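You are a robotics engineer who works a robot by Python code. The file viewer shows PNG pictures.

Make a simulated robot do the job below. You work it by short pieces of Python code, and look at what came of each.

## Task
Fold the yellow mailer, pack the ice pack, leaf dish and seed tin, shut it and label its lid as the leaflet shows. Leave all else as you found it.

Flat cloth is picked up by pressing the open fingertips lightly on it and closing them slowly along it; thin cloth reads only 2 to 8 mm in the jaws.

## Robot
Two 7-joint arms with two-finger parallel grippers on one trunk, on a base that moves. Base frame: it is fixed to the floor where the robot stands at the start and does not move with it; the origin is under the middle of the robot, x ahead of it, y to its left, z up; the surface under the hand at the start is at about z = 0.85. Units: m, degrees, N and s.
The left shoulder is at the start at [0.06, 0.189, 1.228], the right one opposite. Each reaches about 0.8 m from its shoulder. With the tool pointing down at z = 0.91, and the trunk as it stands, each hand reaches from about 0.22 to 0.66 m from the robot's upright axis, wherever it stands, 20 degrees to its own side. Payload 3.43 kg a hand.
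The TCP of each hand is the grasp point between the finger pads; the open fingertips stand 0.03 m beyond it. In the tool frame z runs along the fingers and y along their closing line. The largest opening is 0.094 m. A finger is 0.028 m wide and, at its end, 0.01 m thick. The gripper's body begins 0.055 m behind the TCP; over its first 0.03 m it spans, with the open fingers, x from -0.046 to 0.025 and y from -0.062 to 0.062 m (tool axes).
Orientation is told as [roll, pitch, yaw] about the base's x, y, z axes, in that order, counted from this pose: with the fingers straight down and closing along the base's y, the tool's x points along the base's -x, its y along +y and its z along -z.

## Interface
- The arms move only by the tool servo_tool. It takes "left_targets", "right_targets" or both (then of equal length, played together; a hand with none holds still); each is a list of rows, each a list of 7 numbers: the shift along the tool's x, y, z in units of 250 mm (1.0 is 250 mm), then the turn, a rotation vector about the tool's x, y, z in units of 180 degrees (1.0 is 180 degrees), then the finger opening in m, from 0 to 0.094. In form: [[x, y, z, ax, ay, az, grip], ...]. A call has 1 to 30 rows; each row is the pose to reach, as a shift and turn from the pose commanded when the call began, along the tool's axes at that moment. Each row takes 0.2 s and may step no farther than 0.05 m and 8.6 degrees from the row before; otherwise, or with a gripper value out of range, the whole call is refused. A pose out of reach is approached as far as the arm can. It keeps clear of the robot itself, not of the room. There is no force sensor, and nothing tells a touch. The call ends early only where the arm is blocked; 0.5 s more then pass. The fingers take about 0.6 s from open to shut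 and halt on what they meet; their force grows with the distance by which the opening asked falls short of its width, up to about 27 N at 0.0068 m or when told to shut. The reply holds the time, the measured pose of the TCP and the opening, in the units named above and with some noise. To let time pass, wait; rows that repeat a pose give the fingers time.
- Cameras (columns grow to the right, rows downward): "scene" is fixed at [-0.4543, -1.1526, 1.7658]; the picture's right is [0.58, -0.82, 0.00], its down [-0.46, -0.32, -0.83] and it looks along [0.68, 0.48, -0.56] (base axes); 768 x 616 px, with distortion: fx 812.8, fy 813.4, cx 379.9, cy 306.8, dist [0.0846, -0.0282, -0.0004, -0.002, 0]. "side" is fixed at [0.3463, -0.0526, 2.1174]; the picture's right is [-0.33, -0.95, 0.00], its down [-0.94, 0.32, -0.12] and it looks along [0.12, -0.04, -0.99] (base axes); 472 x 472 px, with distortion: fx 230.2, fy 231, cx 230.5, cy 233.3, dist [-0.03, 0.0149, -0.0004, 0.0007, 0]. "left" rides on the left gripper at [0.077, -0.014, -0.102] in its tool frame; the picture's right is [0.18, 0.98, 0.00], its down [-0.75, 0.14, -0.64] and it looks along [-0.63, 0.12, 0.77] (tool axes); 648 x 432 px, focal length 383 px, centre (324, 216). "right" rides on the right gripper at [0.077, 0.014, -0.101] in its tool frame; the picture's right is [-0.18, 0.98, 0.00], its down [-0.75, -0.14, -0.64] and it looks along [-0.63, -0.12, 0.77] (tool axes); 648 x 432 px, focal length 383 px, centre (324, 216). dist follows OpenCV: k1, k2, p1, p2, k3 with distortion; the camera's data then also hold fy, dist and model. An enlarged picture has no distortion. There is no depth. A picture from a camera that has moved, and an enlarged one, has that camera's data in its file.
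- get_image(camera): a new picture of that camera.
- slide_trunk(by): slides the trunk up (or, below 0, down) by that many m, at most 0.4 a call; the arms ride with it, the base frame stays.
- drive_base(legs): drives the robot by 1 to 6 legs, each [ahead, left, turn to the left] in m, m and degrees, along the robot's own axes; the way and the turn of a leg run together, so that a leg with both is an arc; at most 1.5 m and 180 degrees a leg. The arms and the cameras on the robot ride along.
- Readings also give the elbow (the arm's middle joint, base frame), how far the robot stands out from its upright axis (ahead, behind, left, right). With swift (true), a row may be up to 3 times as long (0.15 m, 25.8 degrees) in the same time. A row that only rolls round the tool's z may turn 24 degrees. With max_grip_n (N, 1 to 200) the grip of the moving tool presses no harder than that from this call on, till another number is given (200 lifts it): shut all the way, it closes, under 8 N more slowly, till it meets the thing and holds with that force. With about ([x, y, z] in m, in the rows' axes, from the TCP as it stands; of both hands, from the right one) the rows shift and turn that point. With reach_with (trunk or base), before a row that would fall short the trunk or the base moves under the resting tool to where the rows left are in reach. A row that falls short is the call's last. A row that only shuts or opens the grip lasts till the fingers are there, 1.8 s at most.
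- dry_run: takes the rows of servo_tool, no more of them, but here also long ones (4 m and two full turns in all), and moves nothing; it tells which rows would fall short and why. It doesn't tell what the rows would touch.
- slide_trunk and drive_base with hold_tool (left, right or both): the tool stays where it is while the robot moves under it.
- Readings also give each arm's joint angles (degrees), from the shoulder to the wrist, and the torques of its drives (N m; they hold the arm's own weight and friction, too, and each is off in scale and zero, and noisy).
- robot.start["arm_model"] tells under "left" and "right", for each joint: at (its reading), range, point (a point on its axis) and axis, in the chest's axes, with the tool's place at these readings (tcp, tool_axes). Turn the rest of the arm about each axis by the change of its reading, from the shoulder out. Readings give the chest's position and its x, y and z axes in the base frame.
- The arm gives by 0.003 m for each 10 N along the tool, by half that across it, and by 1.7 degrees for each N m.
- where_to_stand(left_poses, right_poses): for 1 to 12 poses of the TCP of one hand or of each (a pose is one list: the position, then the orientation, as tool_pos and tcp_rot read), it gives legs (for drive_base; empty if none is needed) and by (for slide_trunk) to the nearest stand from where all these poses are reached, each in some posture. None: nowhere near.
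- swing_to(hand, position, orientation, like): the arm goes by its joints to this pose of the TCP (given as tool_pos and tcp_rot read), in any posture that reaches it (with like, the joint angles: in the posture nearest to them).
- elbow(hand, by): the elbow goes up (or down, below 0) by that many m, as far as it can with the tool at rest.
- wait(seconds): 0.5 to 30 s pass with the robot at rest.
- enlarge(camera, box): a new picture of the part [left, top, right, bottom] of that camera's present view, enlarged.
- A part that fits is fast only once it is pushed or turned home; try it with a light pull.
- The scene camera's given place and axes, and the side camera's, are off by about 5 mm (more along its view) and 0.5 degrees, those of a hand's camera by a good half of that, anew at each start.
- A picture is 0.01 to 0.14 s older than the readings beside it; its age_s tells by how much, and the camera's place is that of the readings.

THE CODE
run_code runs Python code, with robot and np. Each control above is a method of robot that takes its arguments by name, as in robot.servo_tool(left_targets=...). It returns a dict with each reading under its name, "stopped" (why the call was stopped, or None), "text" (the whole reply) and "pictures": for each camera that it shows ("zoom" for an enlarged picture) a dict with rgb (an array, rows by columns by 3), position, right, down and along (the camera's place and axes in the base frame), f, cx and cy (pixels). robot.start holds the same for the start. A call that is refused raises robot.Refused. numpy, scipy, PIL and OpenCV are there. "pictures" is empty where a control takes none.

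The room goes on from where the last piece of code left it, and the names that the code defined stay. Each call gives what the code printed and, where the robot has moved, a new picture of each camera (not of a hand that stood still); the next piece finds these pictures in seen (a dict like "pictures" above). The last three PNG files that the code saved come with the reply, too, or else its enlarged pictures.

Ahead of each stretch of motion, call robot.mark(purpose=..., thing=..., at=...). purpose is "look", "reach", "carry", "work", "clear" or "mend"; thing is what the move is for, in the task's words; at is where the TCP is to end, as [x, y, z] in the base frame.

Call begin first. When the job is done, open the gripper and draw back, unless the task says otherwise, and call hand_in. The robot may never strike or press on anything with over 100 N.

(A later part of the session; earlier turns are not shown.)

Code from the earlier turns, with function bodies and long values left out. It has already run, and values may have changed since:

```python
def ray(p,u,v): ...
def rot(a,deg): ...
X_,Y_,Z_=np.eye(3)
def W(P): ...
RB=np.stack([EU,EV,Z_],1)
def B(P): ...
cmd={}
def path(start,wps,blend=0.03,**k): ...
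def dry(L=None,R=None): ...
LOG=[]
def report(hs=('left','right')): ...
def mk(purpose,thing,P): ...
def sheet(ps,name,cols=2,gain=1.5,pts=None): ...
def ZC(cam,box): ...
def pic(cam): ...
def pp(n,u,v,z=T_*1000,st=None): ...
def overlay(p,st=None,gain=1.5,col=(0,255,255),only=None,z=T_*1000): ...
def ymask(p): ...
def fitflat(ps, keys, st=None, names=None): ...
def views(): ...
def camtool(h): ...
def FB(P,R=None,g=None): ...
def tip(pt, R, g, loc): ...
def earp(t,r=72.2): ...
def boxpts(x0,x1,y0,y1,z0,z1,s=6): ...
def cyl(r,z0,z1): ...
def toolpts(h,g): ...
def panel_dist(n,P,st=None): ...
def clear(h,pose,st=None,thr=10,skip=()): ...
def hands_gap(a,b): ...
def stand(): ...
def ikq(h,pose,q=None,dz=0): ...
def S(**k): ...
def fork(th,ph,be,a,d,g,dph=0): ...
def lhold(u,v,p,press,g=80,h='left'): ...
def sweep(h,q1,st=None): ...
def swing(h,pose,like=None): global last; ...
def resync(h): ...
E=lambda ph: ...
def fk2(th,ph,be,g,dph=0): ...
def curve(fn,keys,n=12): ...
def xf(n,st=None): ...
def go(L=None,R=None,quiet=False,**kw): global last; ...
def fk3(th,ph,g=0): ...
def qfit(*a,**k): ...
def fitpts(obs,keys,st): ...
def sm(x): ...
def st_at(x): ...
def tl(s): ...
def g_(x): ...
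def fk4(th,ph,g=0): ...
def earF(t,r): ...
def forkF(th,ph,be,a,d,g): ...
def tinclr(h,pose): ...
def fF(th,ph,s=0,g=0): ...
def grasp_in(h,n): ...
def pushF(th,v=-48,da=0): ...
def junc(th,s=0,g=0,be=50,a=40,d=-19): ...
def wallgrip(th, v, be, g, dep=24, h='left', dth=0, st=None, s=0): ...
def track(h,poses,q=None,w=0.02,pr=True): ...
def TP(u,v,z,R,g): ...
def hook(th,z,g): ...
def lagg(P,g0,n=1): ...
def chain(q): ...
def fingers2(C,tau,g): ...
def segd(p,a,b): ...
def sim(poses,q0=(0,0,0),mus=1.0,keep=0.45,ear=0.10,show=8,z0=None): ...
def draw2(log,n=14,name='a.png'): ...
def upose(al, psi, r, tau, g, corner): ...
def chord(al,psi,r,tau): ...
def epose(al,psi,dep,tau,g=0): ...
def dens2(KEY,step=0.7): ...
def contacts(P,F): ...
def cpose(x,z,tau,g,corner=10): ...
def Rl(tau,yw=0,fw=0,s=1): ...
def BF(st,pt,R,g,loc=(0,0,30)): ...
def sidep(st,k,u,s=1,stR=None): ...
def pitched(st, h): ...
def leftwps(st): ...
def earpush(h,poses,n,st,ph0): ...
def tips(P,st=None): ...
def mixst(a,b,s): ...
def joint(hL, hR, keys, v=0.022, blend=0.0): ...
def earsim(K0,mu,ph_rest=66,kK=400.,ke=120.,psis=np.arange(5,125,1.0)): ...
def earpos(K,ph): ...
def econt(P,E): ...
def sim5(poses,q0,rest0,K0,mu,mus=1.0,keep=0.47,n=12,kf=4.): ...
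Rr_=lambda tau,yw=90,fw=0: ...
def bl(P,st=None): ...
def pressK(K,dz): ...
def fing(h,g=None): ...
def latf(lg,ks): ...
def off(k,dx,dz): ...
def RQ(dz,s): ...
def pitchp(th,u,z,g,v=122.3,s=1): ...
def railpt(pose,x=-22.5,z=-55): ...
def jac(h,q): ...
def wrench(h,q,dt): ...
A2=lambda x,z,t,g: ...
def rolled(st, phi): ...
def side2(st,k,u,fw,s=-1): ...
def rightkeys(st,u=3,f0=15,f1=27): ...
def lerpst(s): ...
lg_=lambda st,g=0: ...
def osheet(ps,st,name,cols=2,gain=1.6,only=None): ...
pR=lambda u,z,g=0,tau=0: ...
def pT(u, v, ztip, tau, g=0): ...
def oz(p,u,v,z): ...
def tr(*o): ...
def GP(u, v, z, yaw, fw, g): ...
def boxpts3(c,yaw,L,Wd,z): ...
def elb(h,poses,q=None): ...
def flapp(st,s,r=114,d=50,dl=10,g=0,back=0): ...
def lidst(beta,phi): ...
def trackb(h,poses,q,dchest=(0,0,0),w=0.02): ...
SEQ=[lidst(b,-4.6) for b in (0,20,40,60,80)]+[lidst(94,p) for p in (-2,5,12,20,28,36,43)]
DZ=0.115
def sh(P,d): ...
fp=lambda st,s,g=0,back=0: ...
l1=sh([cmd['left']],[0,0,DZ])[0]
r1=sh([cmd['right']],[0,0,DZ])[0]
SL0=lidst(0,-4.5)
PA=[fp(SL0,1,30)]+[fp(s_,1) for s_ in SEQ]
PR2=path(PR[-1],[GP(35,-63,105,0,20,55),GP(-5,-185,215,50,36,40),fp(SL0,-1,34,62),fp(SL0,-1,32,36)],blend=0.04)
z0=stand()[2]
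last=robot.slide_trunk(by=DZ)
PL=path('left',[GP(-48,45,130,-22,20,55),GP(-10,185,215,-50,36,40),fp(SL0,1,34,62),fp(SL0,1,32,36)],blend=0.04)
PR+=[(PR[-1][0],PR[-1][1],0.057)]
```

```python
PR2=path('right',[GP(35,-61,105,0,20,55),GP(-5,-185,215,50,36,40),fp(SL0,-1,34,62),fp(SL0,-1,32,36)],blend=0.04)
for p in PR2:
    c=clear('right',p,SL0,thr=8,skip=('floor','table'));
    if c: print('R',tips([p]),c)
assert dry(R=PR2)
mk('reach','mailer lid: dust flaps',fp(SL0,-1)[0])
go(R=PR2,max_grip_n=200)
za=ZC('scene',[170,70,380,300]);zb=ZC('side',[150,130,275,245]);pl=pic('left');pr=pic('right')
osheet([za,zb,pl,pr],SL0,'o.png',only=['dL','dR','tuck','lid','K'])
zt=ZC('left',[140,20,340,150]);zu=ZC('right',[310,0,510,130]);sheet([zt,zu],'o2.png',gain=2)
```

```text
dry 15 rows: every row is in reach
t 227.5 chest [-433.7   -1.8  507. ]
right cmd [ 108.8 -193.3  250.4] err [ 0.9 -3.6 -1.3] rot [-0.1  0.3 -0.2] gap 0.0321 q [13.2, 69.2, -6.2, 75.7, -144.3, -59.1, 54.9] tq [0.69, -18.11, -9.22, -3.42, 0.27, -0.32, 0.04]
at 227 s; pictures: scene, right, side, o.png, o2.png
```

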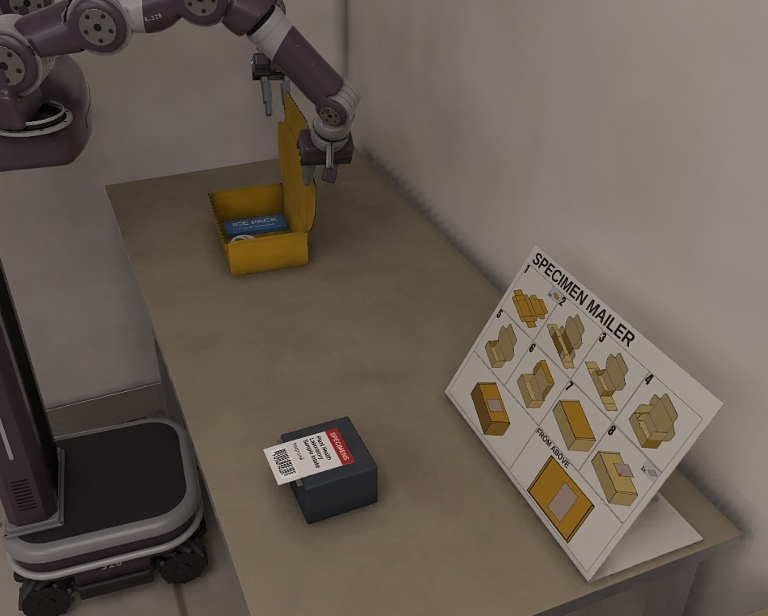

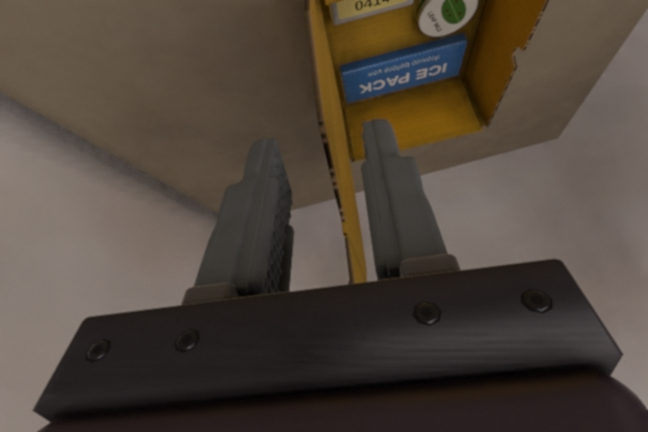

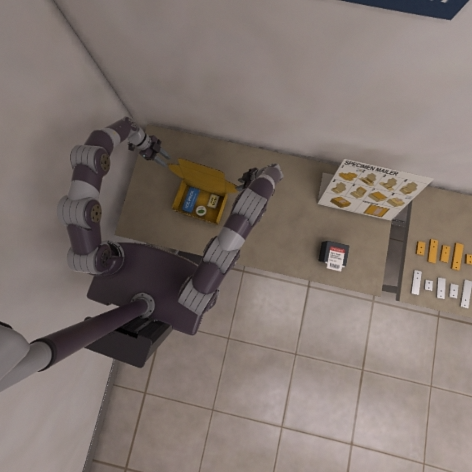

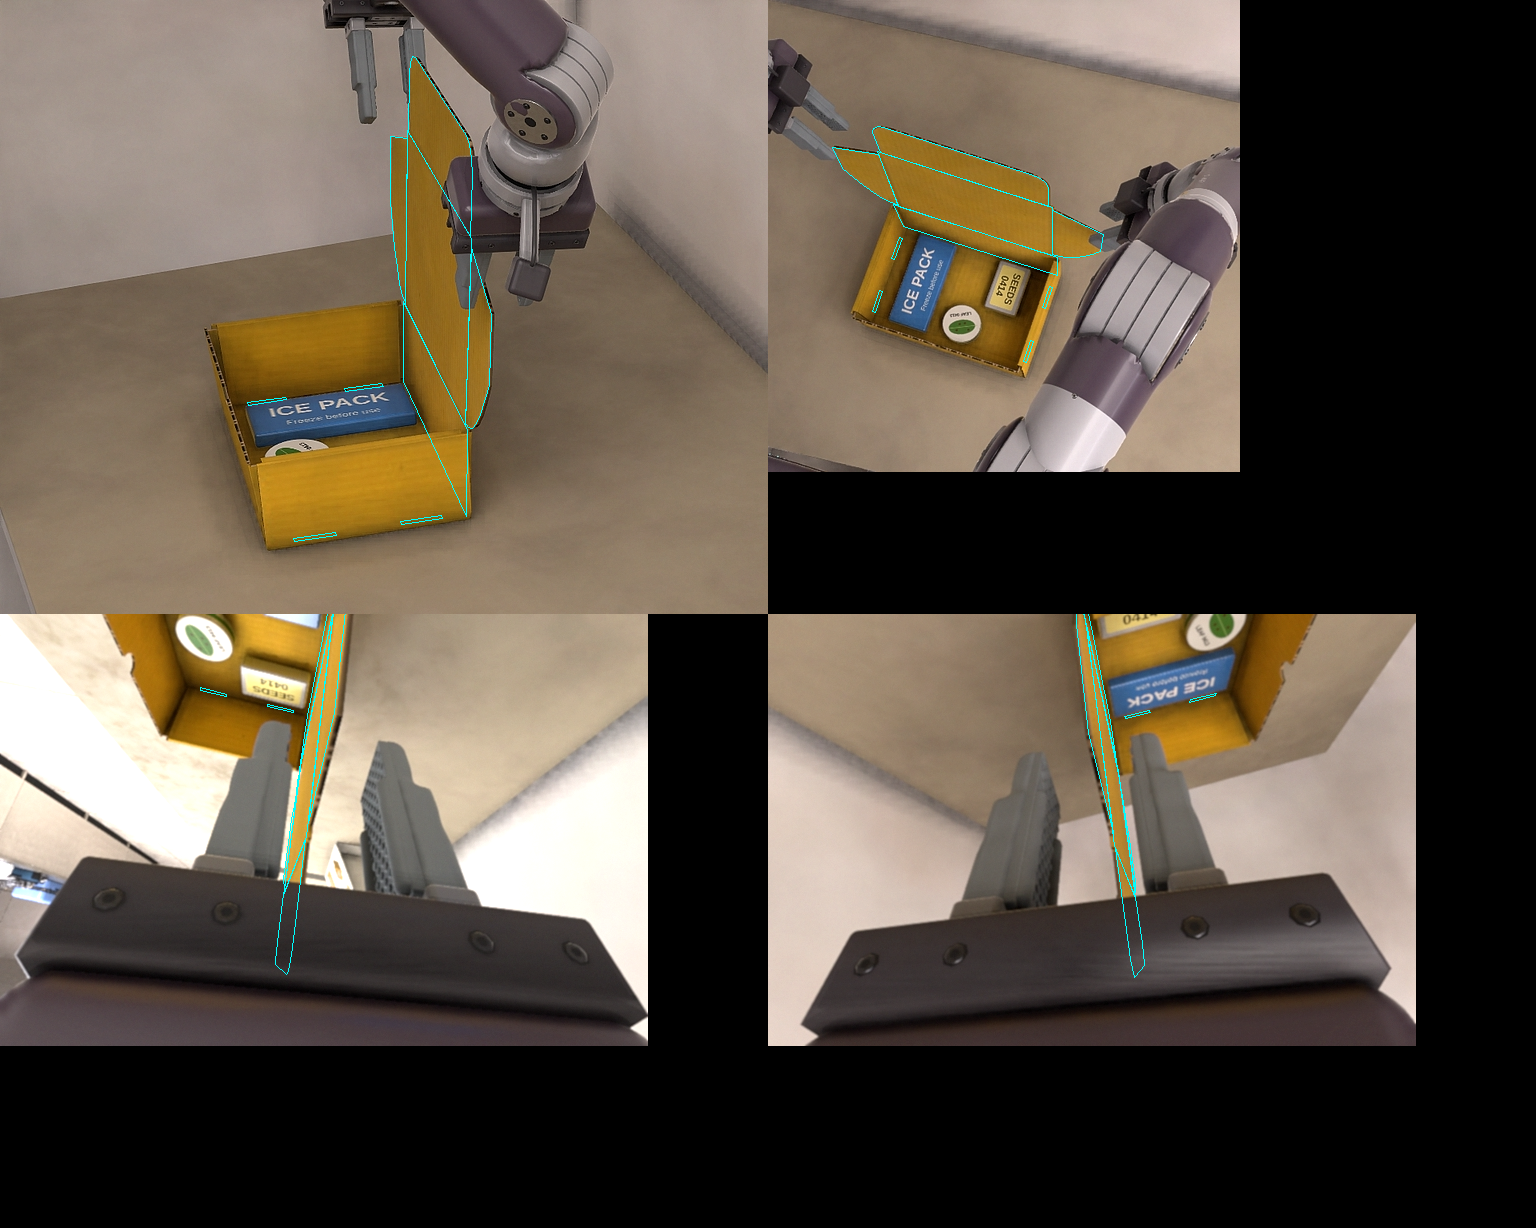

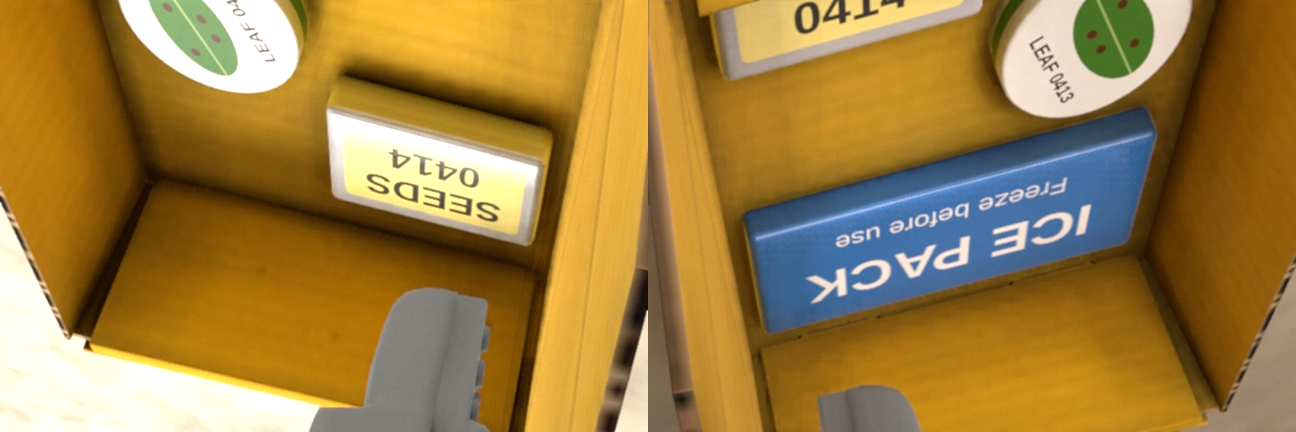

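```python
zt=ZC('left',[182,60,252,106]);zu=ZC('left',[245,72,315,118]);zv=ZC('right',[345,75,415,121]);zw=ZC('right',[400,62,470,108])
sheet([zt,zu,zv,zw],'o2.png',gain=2.2)
```

```text
at 227 s; pictures: o2.png
```

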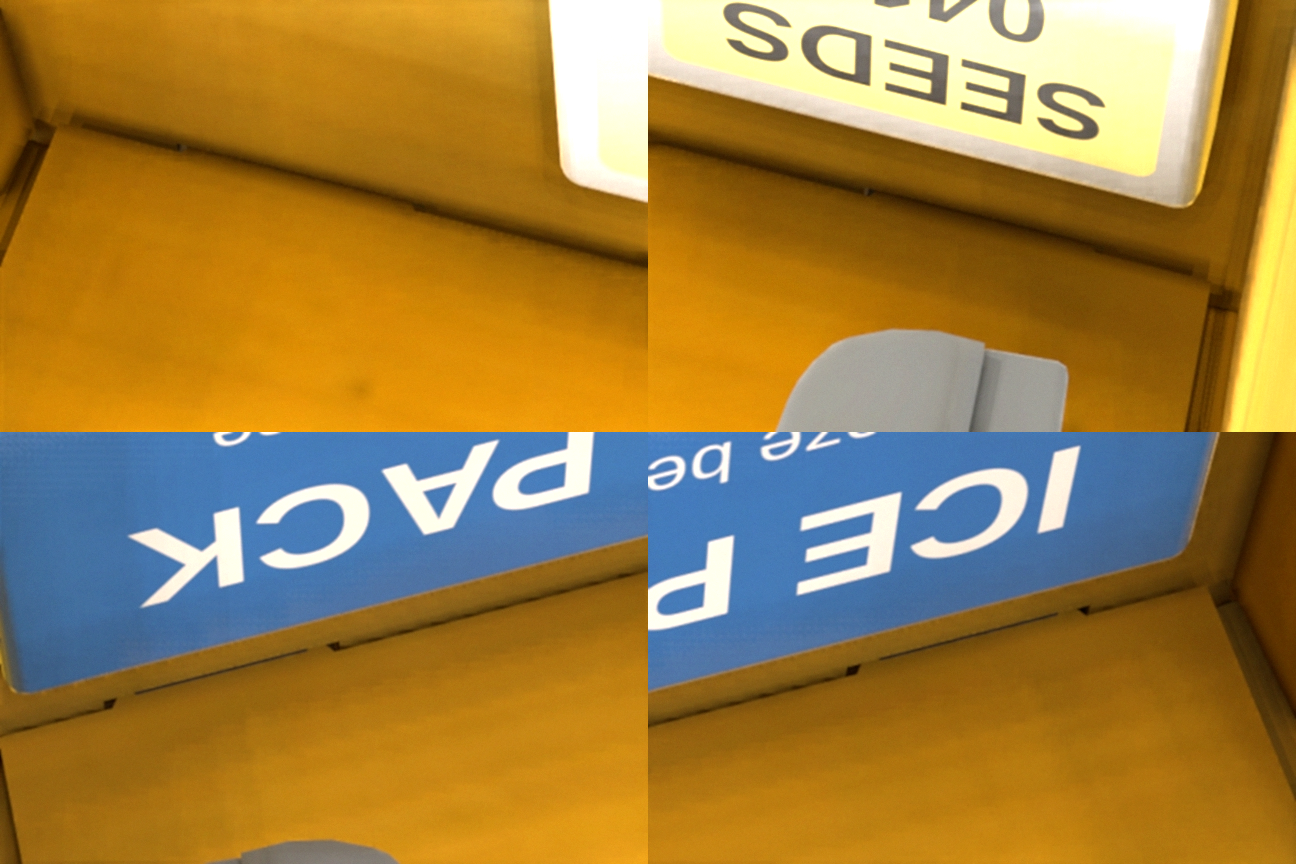

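```python
PL=path('left',[fp(SL0,1,20)],v=0.02);PR=path('right',[fp(SL0,-1,20)],v=0.02,N=len(PL))
PL+=[fp(SL0,1,0)];PR+=[fp(SL0,-1,0)]
go(PL,PR)
assert last['left_finger_gap']<0.006 and last['right_finger_gap']<0.006
za=ZC('scene',[170,70,380,300]);zb=ZC('side',[150,130,275,245]);pl=pic('left');pr=pic('right')
osheet([za,zb,pl,pr],SL0,'o.png',only=['dL','dR','tuck','lid','K'])
bs=96*np.cumsum([.5,.9]+[1]*10+[.8,.4])/12.6
FL=[fp(lidst(b,-4.5+1.5*b/96),1) for b in bs];FR=[fp(lidst(b,-4.5+1.5*b/96),-1) for b in bs]
CL=[fp(lidst(96,p),1) for p in np.linspace(3,43,7)];CR=[fp(lidst(96,p),-1) for p in np.linspace(3,43,7)]
dry(FL+CL,FR+CR)
```

```text
t 229.8 chest [-433.6   -2.1  507. ]
left cmd [105.7 174.6 220. ] err [ 3.1 -3.6 -1.7] rot [-0.1  0.4 -0.4] gap 0.0021 q [10.4, 59.8, 23.9, 53.9, -143.8, -59.4, 56.9] tq [0.12, -18.34, -10.07, -4.85, 0.29, -0.18, -0.16]
right cmd [ 106.3 -174.2  220. ] err [ 1.9 -0.9  0. ] rot [-0.2  0.1 -0.2] gap 0.002 q [11.0, 71.5, -4.6, 75.3, -142.0, -55.3, 53.7] tq [0.21, -17.17, -9.82, -3.45, 0.13, -0.54, 0.09]
dry 21 rows: every row is in reach
at 230 s; pictures: scene, right, left, side, o.png
```

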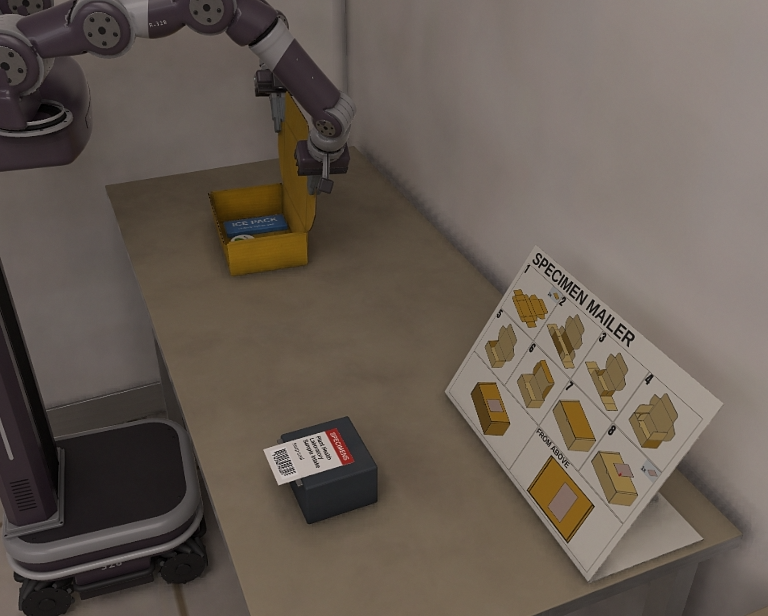

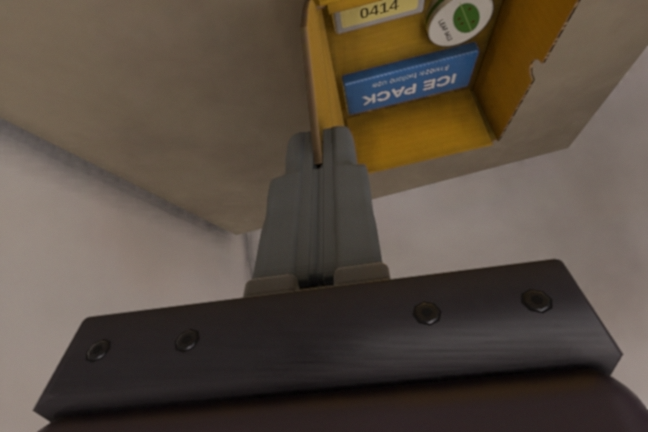

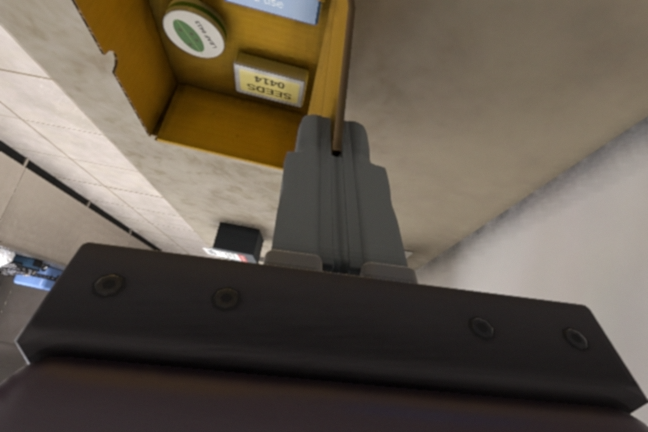

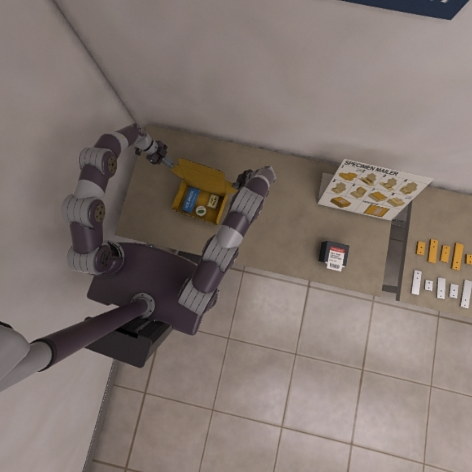

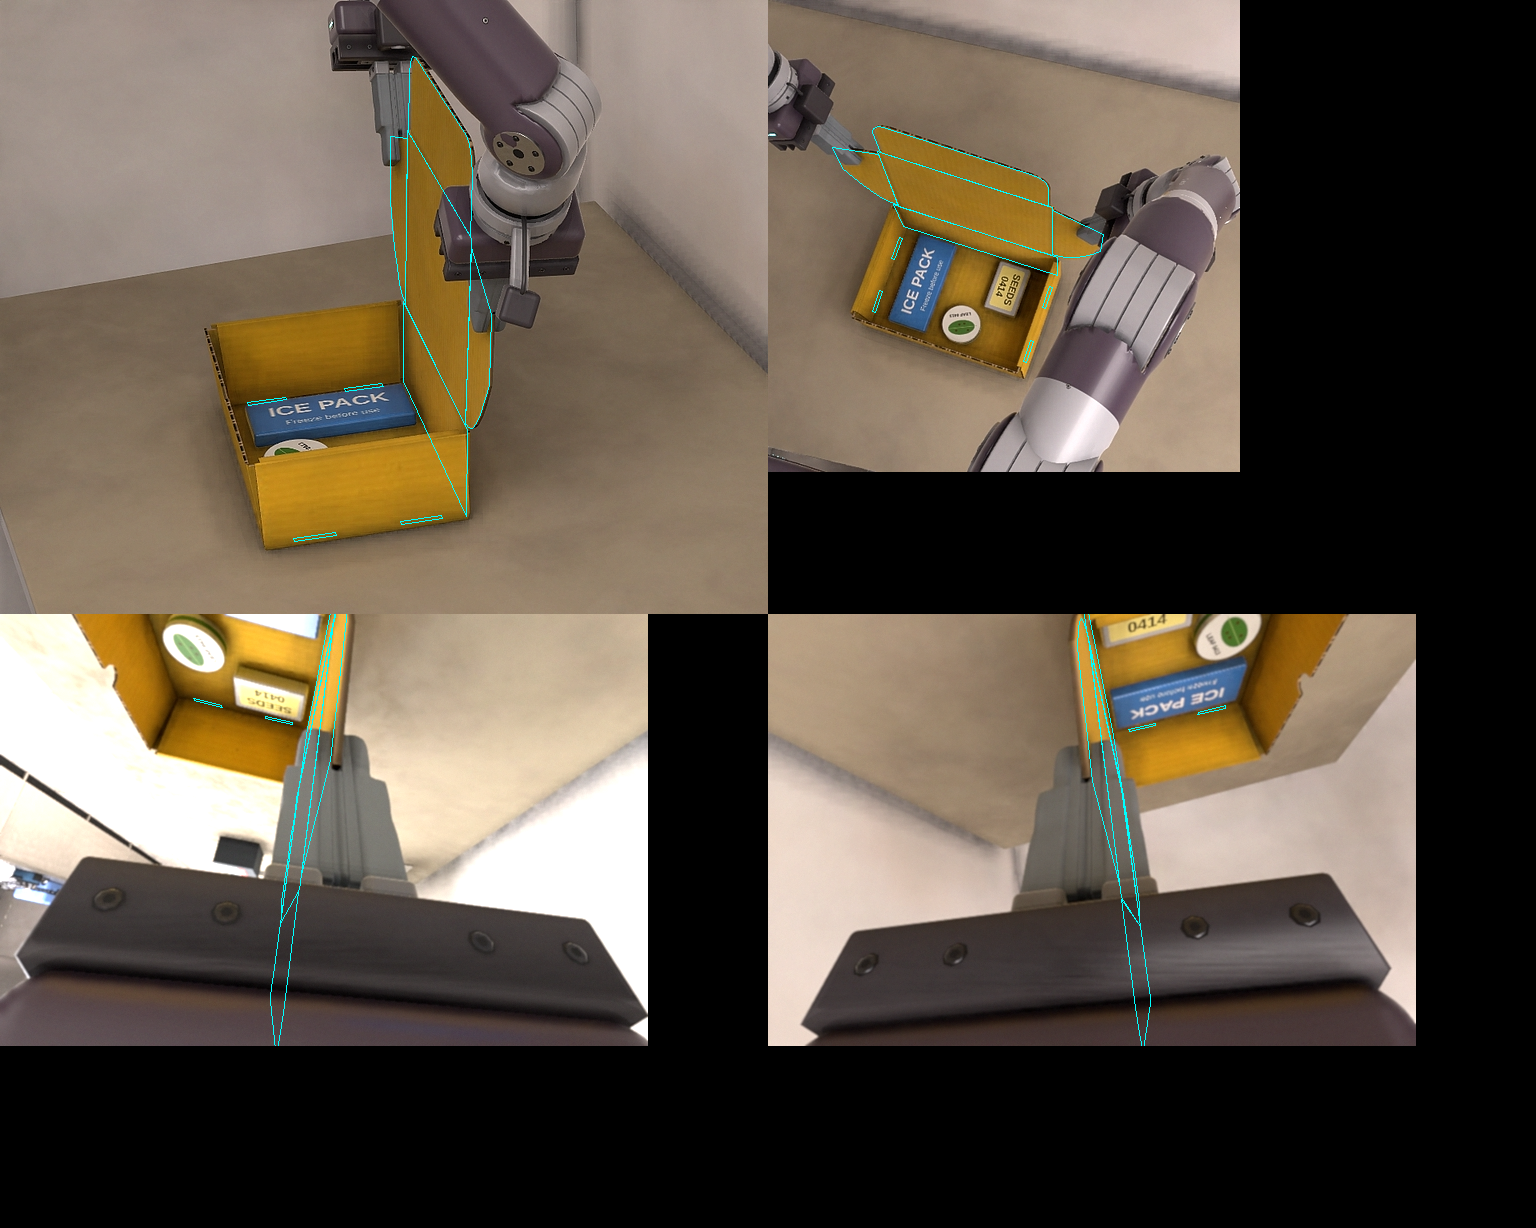

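```python
mk('work','mailer lid: dust flaps',FL[-1][0])
go(FL,FR)
S1=lidst(96,-3)
za=ZC('scene',[170,70,380,300]);zb=ZC('side',[150,130,275,245]);pl=pic('left');pr=pic('right')
osheet([za,zb,pl,pr],S1,'o.png',only=['dL','dR','tuck','lid','K','oL','oR'])
z1=ZC('scene',[275,205,325,250]);z2=ZC('scene',[255,160,305,205]);sheet([z1,z2],'o2.png',gain=2)
```

```text
t 233.0 chest [-435.4    0.1  511.4]
left cmd [ 42.7 108.3 223.4] err [ 1.  -1.8 -1.6] rot [ 0.2  0.  -0. ] gap 0.0023 q [-16.3, 2.0, 97.4, 47.1, -60.0, 12.8, 78.9] tq [-1.55, -11.6, -11.07, -4.96, -0.15, -0.79, -0.29]
right cmd [  43.  -108.2  223.4] err [ 1.3  0.8 -0.4] rot [-0.1 -0.2 -0.8] gap 0.002 q [-16.2, 38.5, 28.5, 104.5, 31.8, -21.8, -9.8] tq [-1.15, -10.87, -6.52, -0.71, -0.66, 0.31, 0.02]
at 233 s; pictures: scene, right, left, side, o.png, o2.png
```

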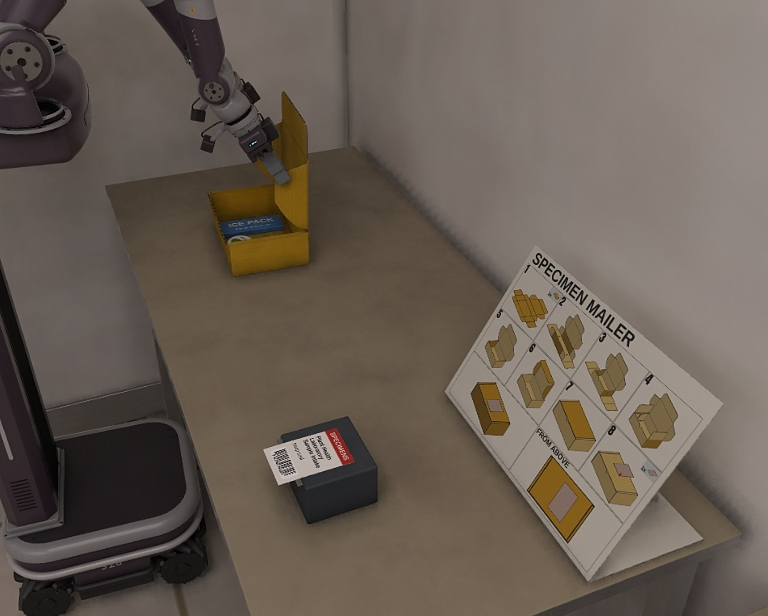

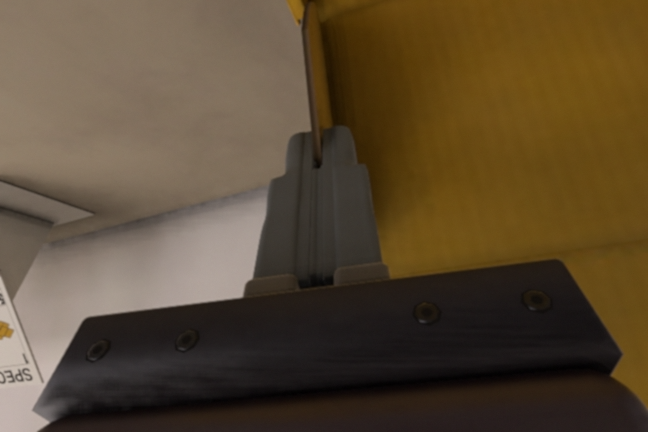

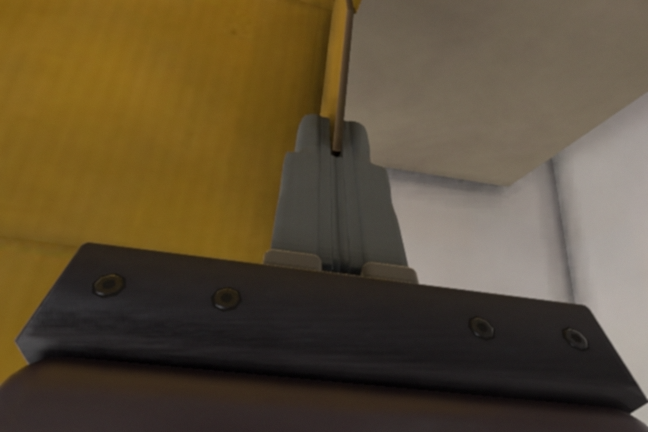

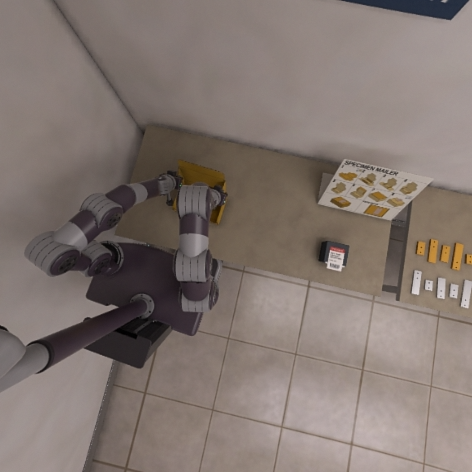

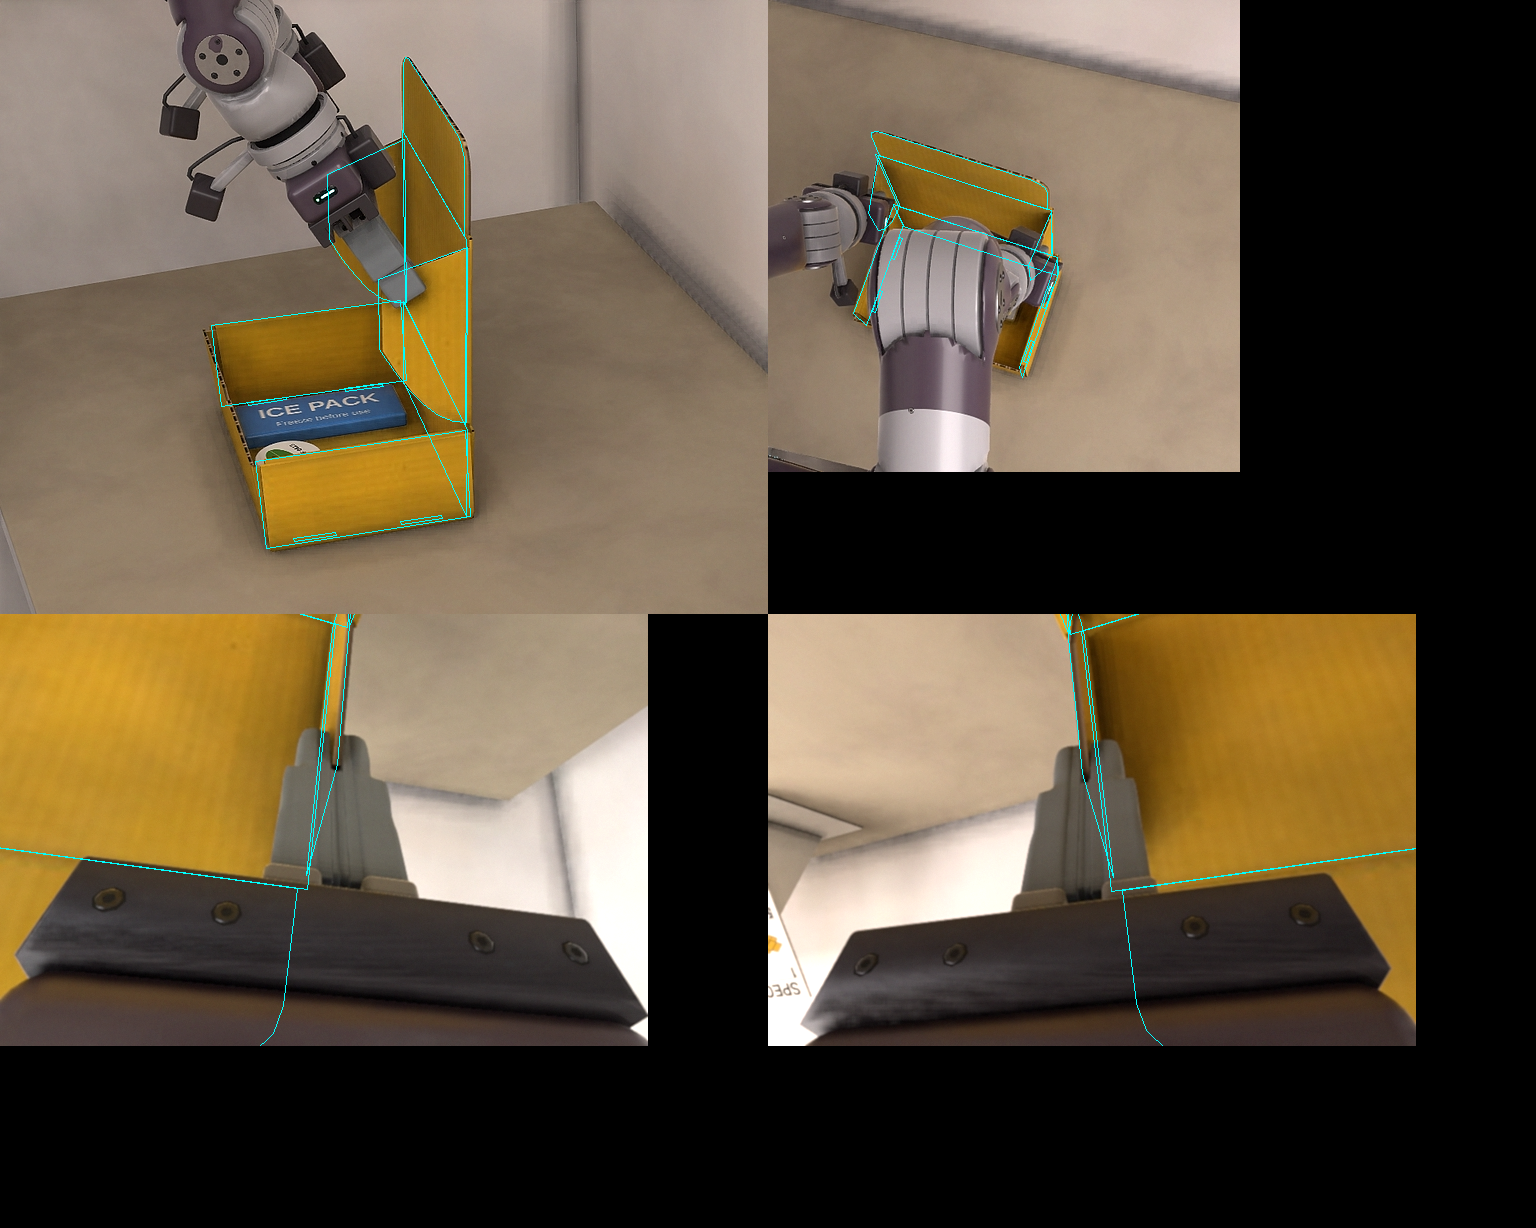

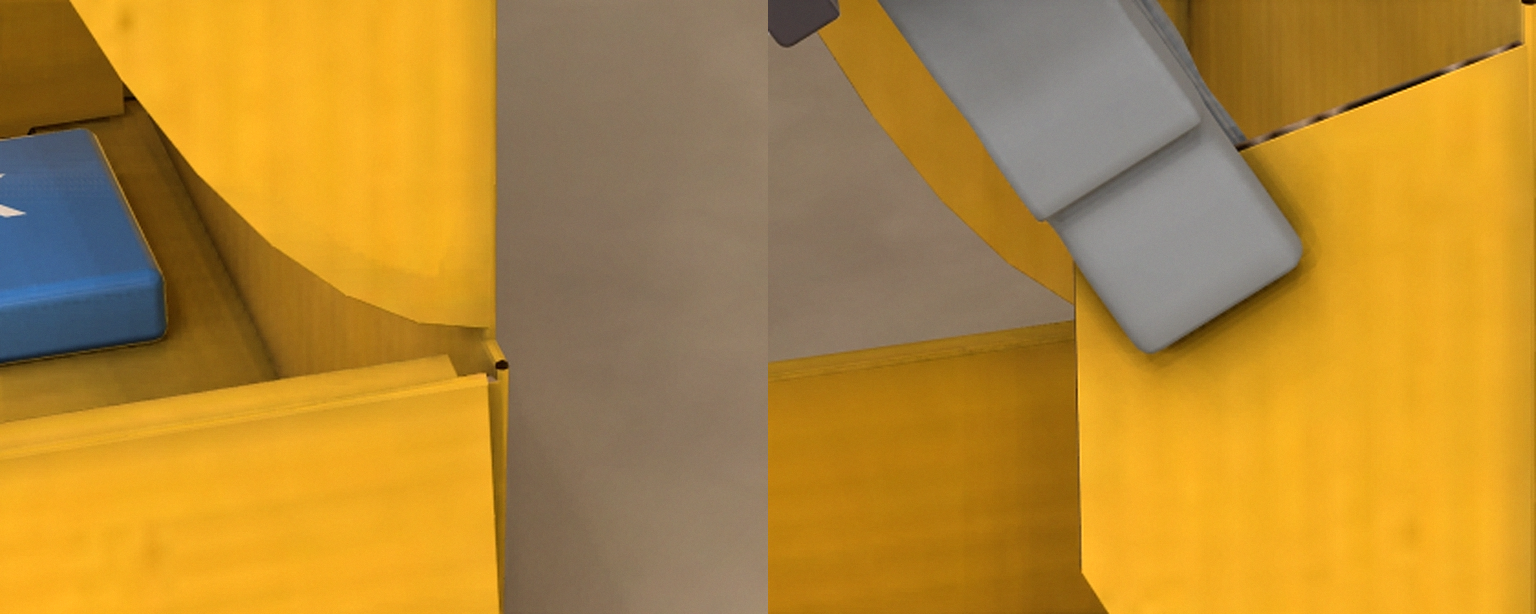

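```python
z1=ZC('scene',[205,185,300,260]);z2=ZC('side',[168,170,228,230])
Q=W(boxpts3(np.array([12,62.]),0,138.5,58,17))
sheet([z1,z2],'o2.png',gain=1.9,pts=[Q,Q])
dry(CL,CR);track('left',CL)
print(np.round(B(last['left_elbow'])*1000),np.round(B(last['right_elbow'])*1000))
```

```text
dry 7 rows: left hand would fall short: row 3, 4, 5, 6, 7 (row 3: joint 3, 7 at its end (1 is at the shoulder); short by 0.008 m and 3.0 degrees; another posture of the arm reaches the last pose; with reach_with the robot looks for a place from which the rows are in reach)
[ -18    3   94   59 -123   16  144] 0.1
[ -20    4   94   66 -144   28  168] 0.0
[ -24    9   94   68 -143   39  171] 10.8
[ -29   15   94   66 -138   49  171] 26.2
[ -33   21   94   63 -134   54  171] 42.0
[ -35   25   94   58 -131   54  171] 62.9
[ -36   31   94   52 -128   54  171] 85.3
[-229.  145.  611.] [-129. -116.  666.]
at 233 s; pictures: scene, side, o2.png
```

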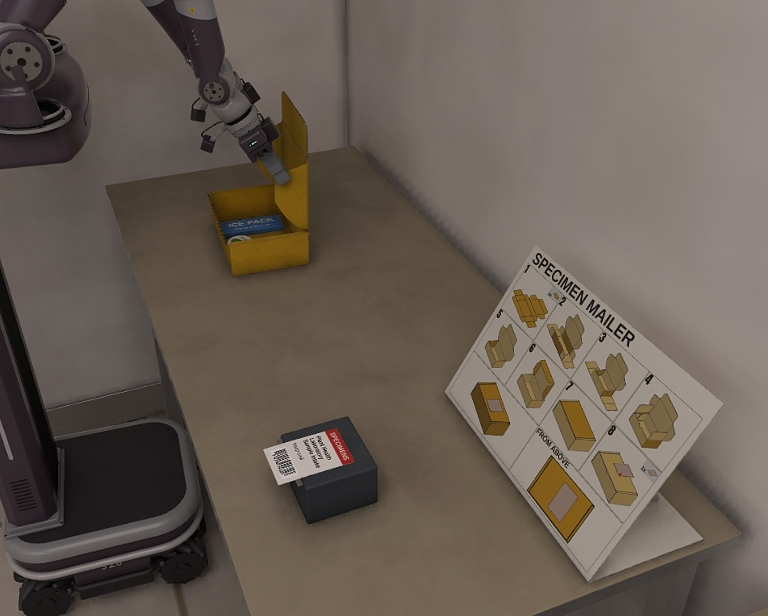

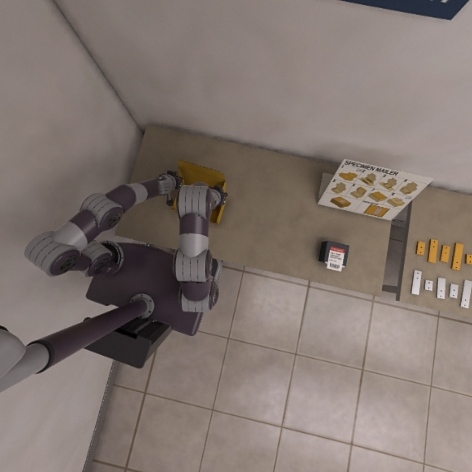

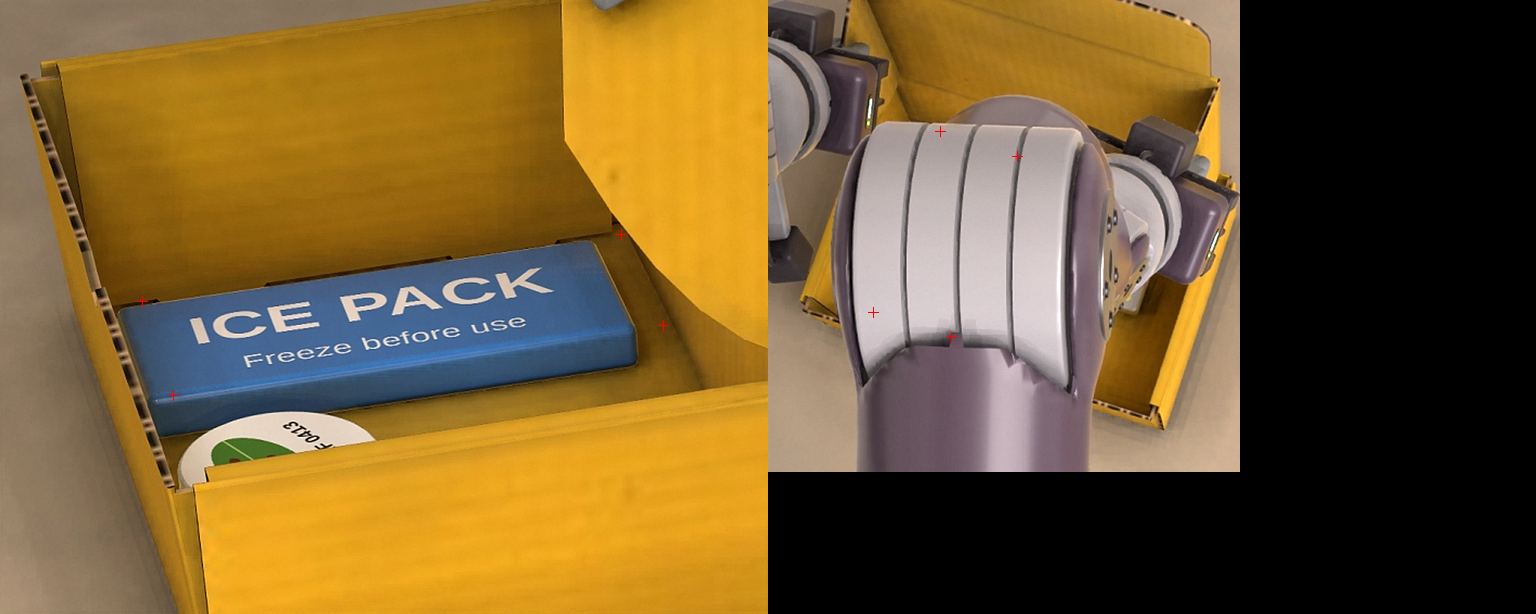

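```python
z1=ZC('scene',[232,207,284,230]);z2=ZC('scene',[204,184,234,208]);z3=ZC('scene',[222,235,252,259]);z4=ZC('scene',[225,250,320,285])
sheet([z1,z2,z3,z4],'o2.png',gain=2.1)
```

```text
at 233 s; pictures: o2.png
```

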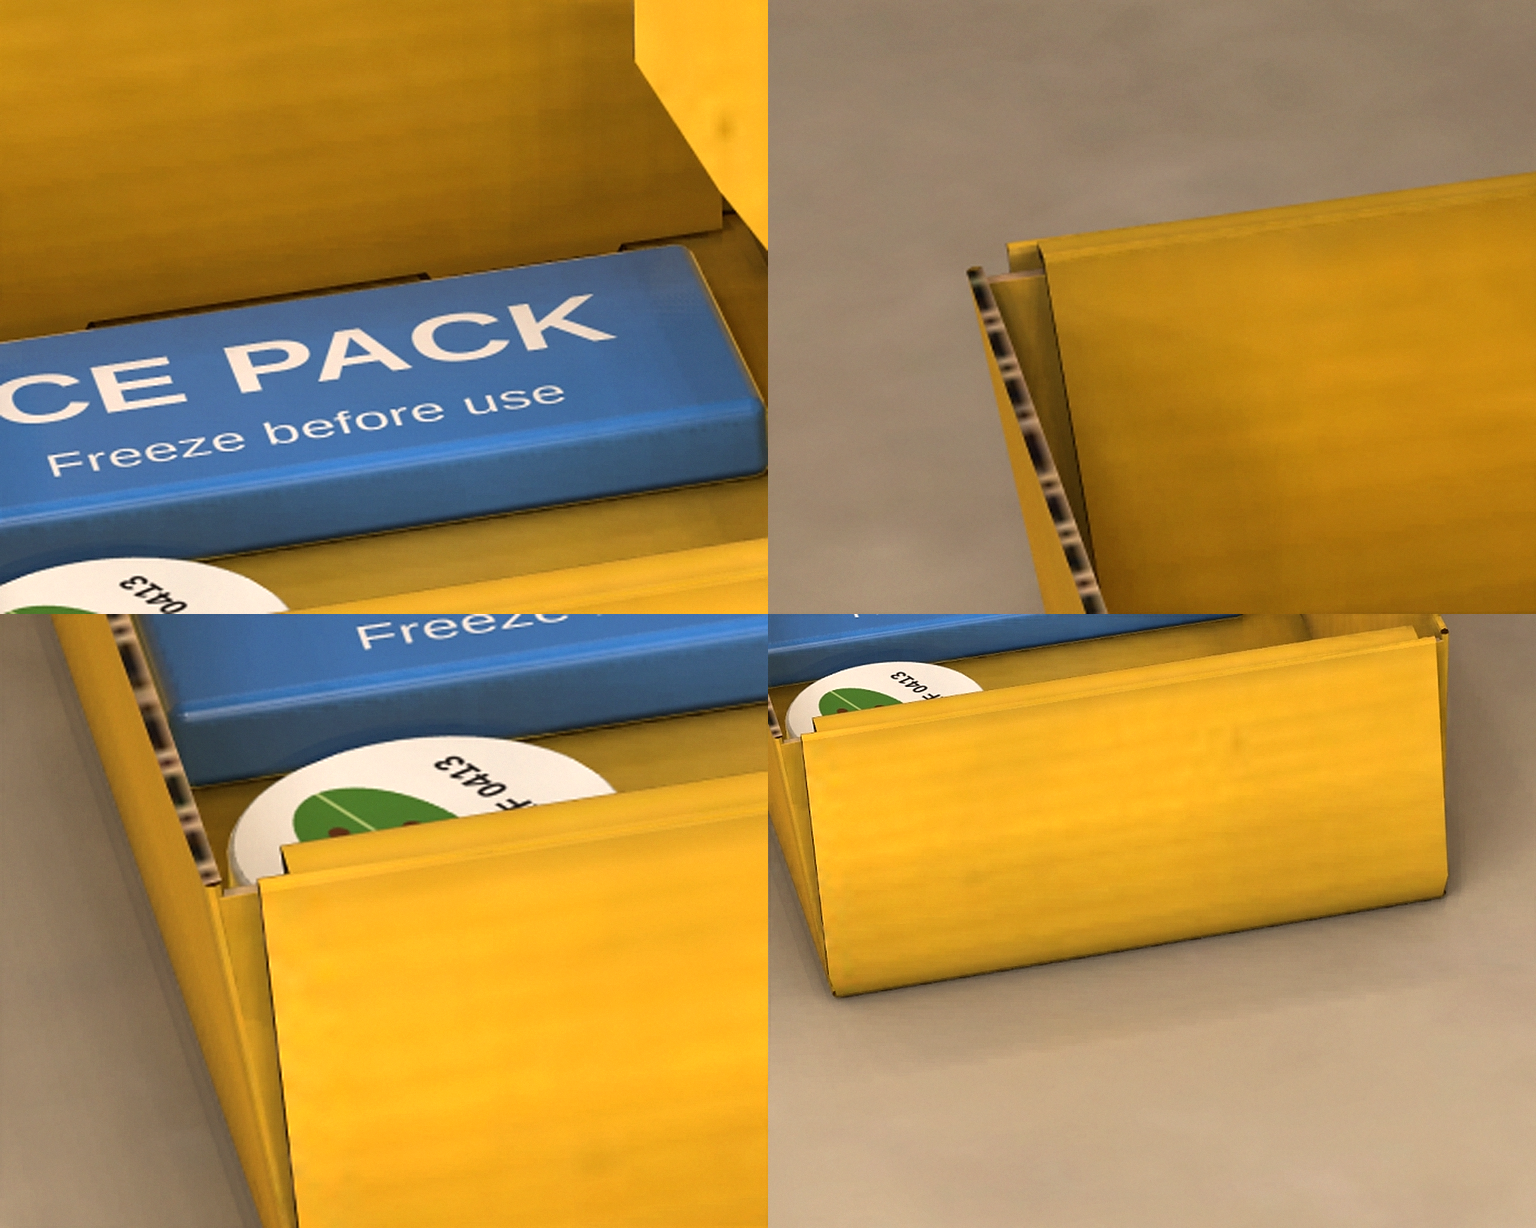

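```python
zc=ZC('scene',[205,190,320,285]);zd=ZC('scene',[200,170,325,285])
sheet([zc,zd],'o2.png',gain=2.1)
# earlier pictures kept in LOG? 
print([k for k in LOG[-1].keys()][:30])
print(oz(z1,722,232,0))
def onv(p,x,y,v):
    o,d=ray(p,x,y);o=B(o);d=RB.T@d;return np.round((o+d*(v/1000-o[1])/d[1])*1000,1)
print('now inner bottom corner',onv(z1,722,232,117.25),'top front inner',onv(z2,272,243,117.25),'outer',onv(z2,239,244,126.25))
print('t197 corner',onv(zc,506,152,117.25))
```

```text
['stopped', 'text', 't', 'left_tool_pos', 'left_tcp_rot', 'left_finger_gap', 'left_joint angles', 'left_joint torques', 'left_elbow', 'right_tool_pos', 'right_tcp_rot', 'right_finger_gap', 'right_joint angles', 'right_joint torques', 'right_elbow', "left joints allow a turn about the tool's z of", "right joints allow a turn about the tool's z of", 'trunk travel left (down, up)', 'robot x, y, heading', 'stands out', 'chest position', 'chest axes', 'pictures']
[ 84.6 124.5   0. ]
now inner bottom corner [ 83.3 117.3   3.8] top front inner [-70.5 117.3  81.9] outer [-74.4 126.2  78. ]
t197 corner [ 84.8 117.3   3.5]
at 233 s; pictures: o2.png
```

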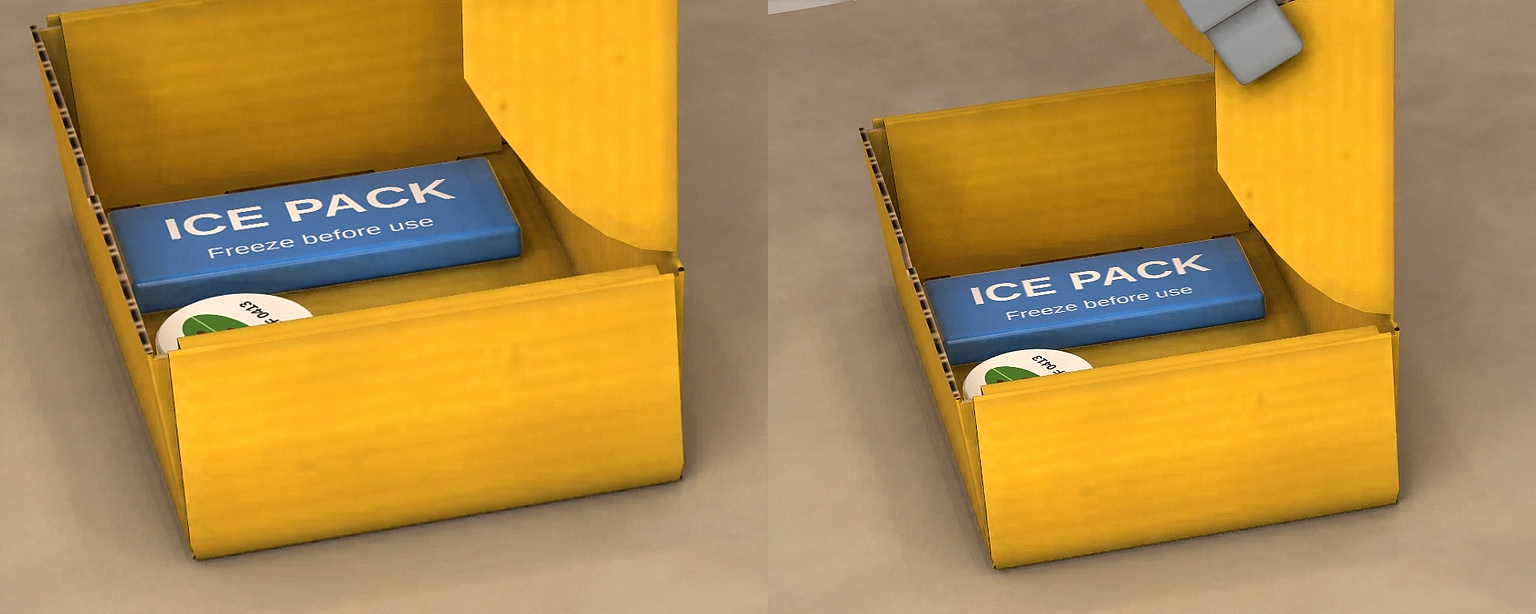

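```python
def lpose(st,r,d,dl,g,lam=0):
    # left outer pad on the flap's outer face, jaws loose; lam leans the hand's top inward about the fingertip
    P,R,_=flapp(st,1,r=r,d=d,dl=dl,g=g);tipc=P+R[:,2]*0.03
    nrm_=xf('dL',st)[0][:,2]      # toward the box's inside
    R2=R@rot(X_,lam*np.sign((R@rot(X_,1)[:,2]-R[:,2])@(-nrm_)))
    tipc=tipc+nrm_*(g/2-1.25)/1000
    return (tipc-R2[:,2]*0.03,R2,g/1000)
phs=[-3,3,9,15,21,27,33]
for d1,dl1,lam in ((44,7,0),(54,2,0),(56,-2,0),(54,5,6)):
    s_=np.linspace(0,1,7);P=[lpose(lidst(95,p),116-3*s,44+(d1-44)*s,32+(dl1-32)*s,8+lam,lam*s) for p,s in zip(phs,s_)]
    print(d1,dl1,lam)
    for (q,e),p,ph in zip(track('left',P,pr=False),P,phs): print('    ',ph,np.round(q).astype(int),round(e,1),clear('left',p,lidst(95,ph),thr=12,skip=('dL',)))
```

```text
44 7 0
     -3 [-16   4  94  51 -67  11  85] 0.0 []
     3 [-17   3  94  56 -98  11 117] 0.1 []
     9 [ -18    2   94   61 -124   14  144] 0.0 []
     15 [ -18    3   94   65 -139   18  160] 0.0 []
     21 [ -19    4   94   67 -147   24  170] 0.0 []
     27 [ -21    7   94   68 -146   28  171] 6.3 []
     33 [ -23    9   94   68 -144   31  171] 13.6 ['body/tuck 5']
54 2 0
     -3 [-16   4  94  51 -67  11  85] 0.0 []
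     3 [-17   2  94  56 -92  10 111] 0.1 []
     9 [ -17    2   94   60 -116   12  137] 0.1 []
     15 [ -18    2   94   64 -133   15  155] 0.0 []
     21 [ -19    3   94   67 -144   19  166] 0.0 []
     27 [ -20    5   94   68 -147   23  171] 2.8 []
     33 [ -22    8   94   68 -146   26  171] 9.2 ['body/tuck 6']
56 -2 0
     -3 [-16   4  94  51 -67  11  85] 0.0 []
     3 [-17   2  94  55 -86  10 105] 0.0 []
     9 [ -17    2   94   59 -107   11  127] 0.1 []
     15 [ -18    2   94   63 -126   12  146] 0.0 []
     21 [ -18    3   94   66 -138   15  160] 0.0 []
     27 [ -19    5   94   67 -147   18  170] 0.0 ['body/tuck 9']
     33 [ -20    7   94   67 -148   20  171] 4.4 ['body/tuck 0']
54 5 6
     -3 [-17   4  94  50 -66  11  85] 0.0 []
     3 [-18   3  94  55 -91  12 111] 0.1 []
     9 [ -20    3   94   60 -110   15  132] 0.0 []
     15 [ -21    3   94   63 -122   19  146] 0.0 []
     21 [ -23    5   94   66 -129   23  156] 0.0 []
     27 [ -25    7   94   67 -133   28  163] 0.0 []
     33 [ -27   11   94   67 -135   32  167] 0.0 ['body/tuck 9']
at 233 s; pictures: none, as the robot has not moved
```

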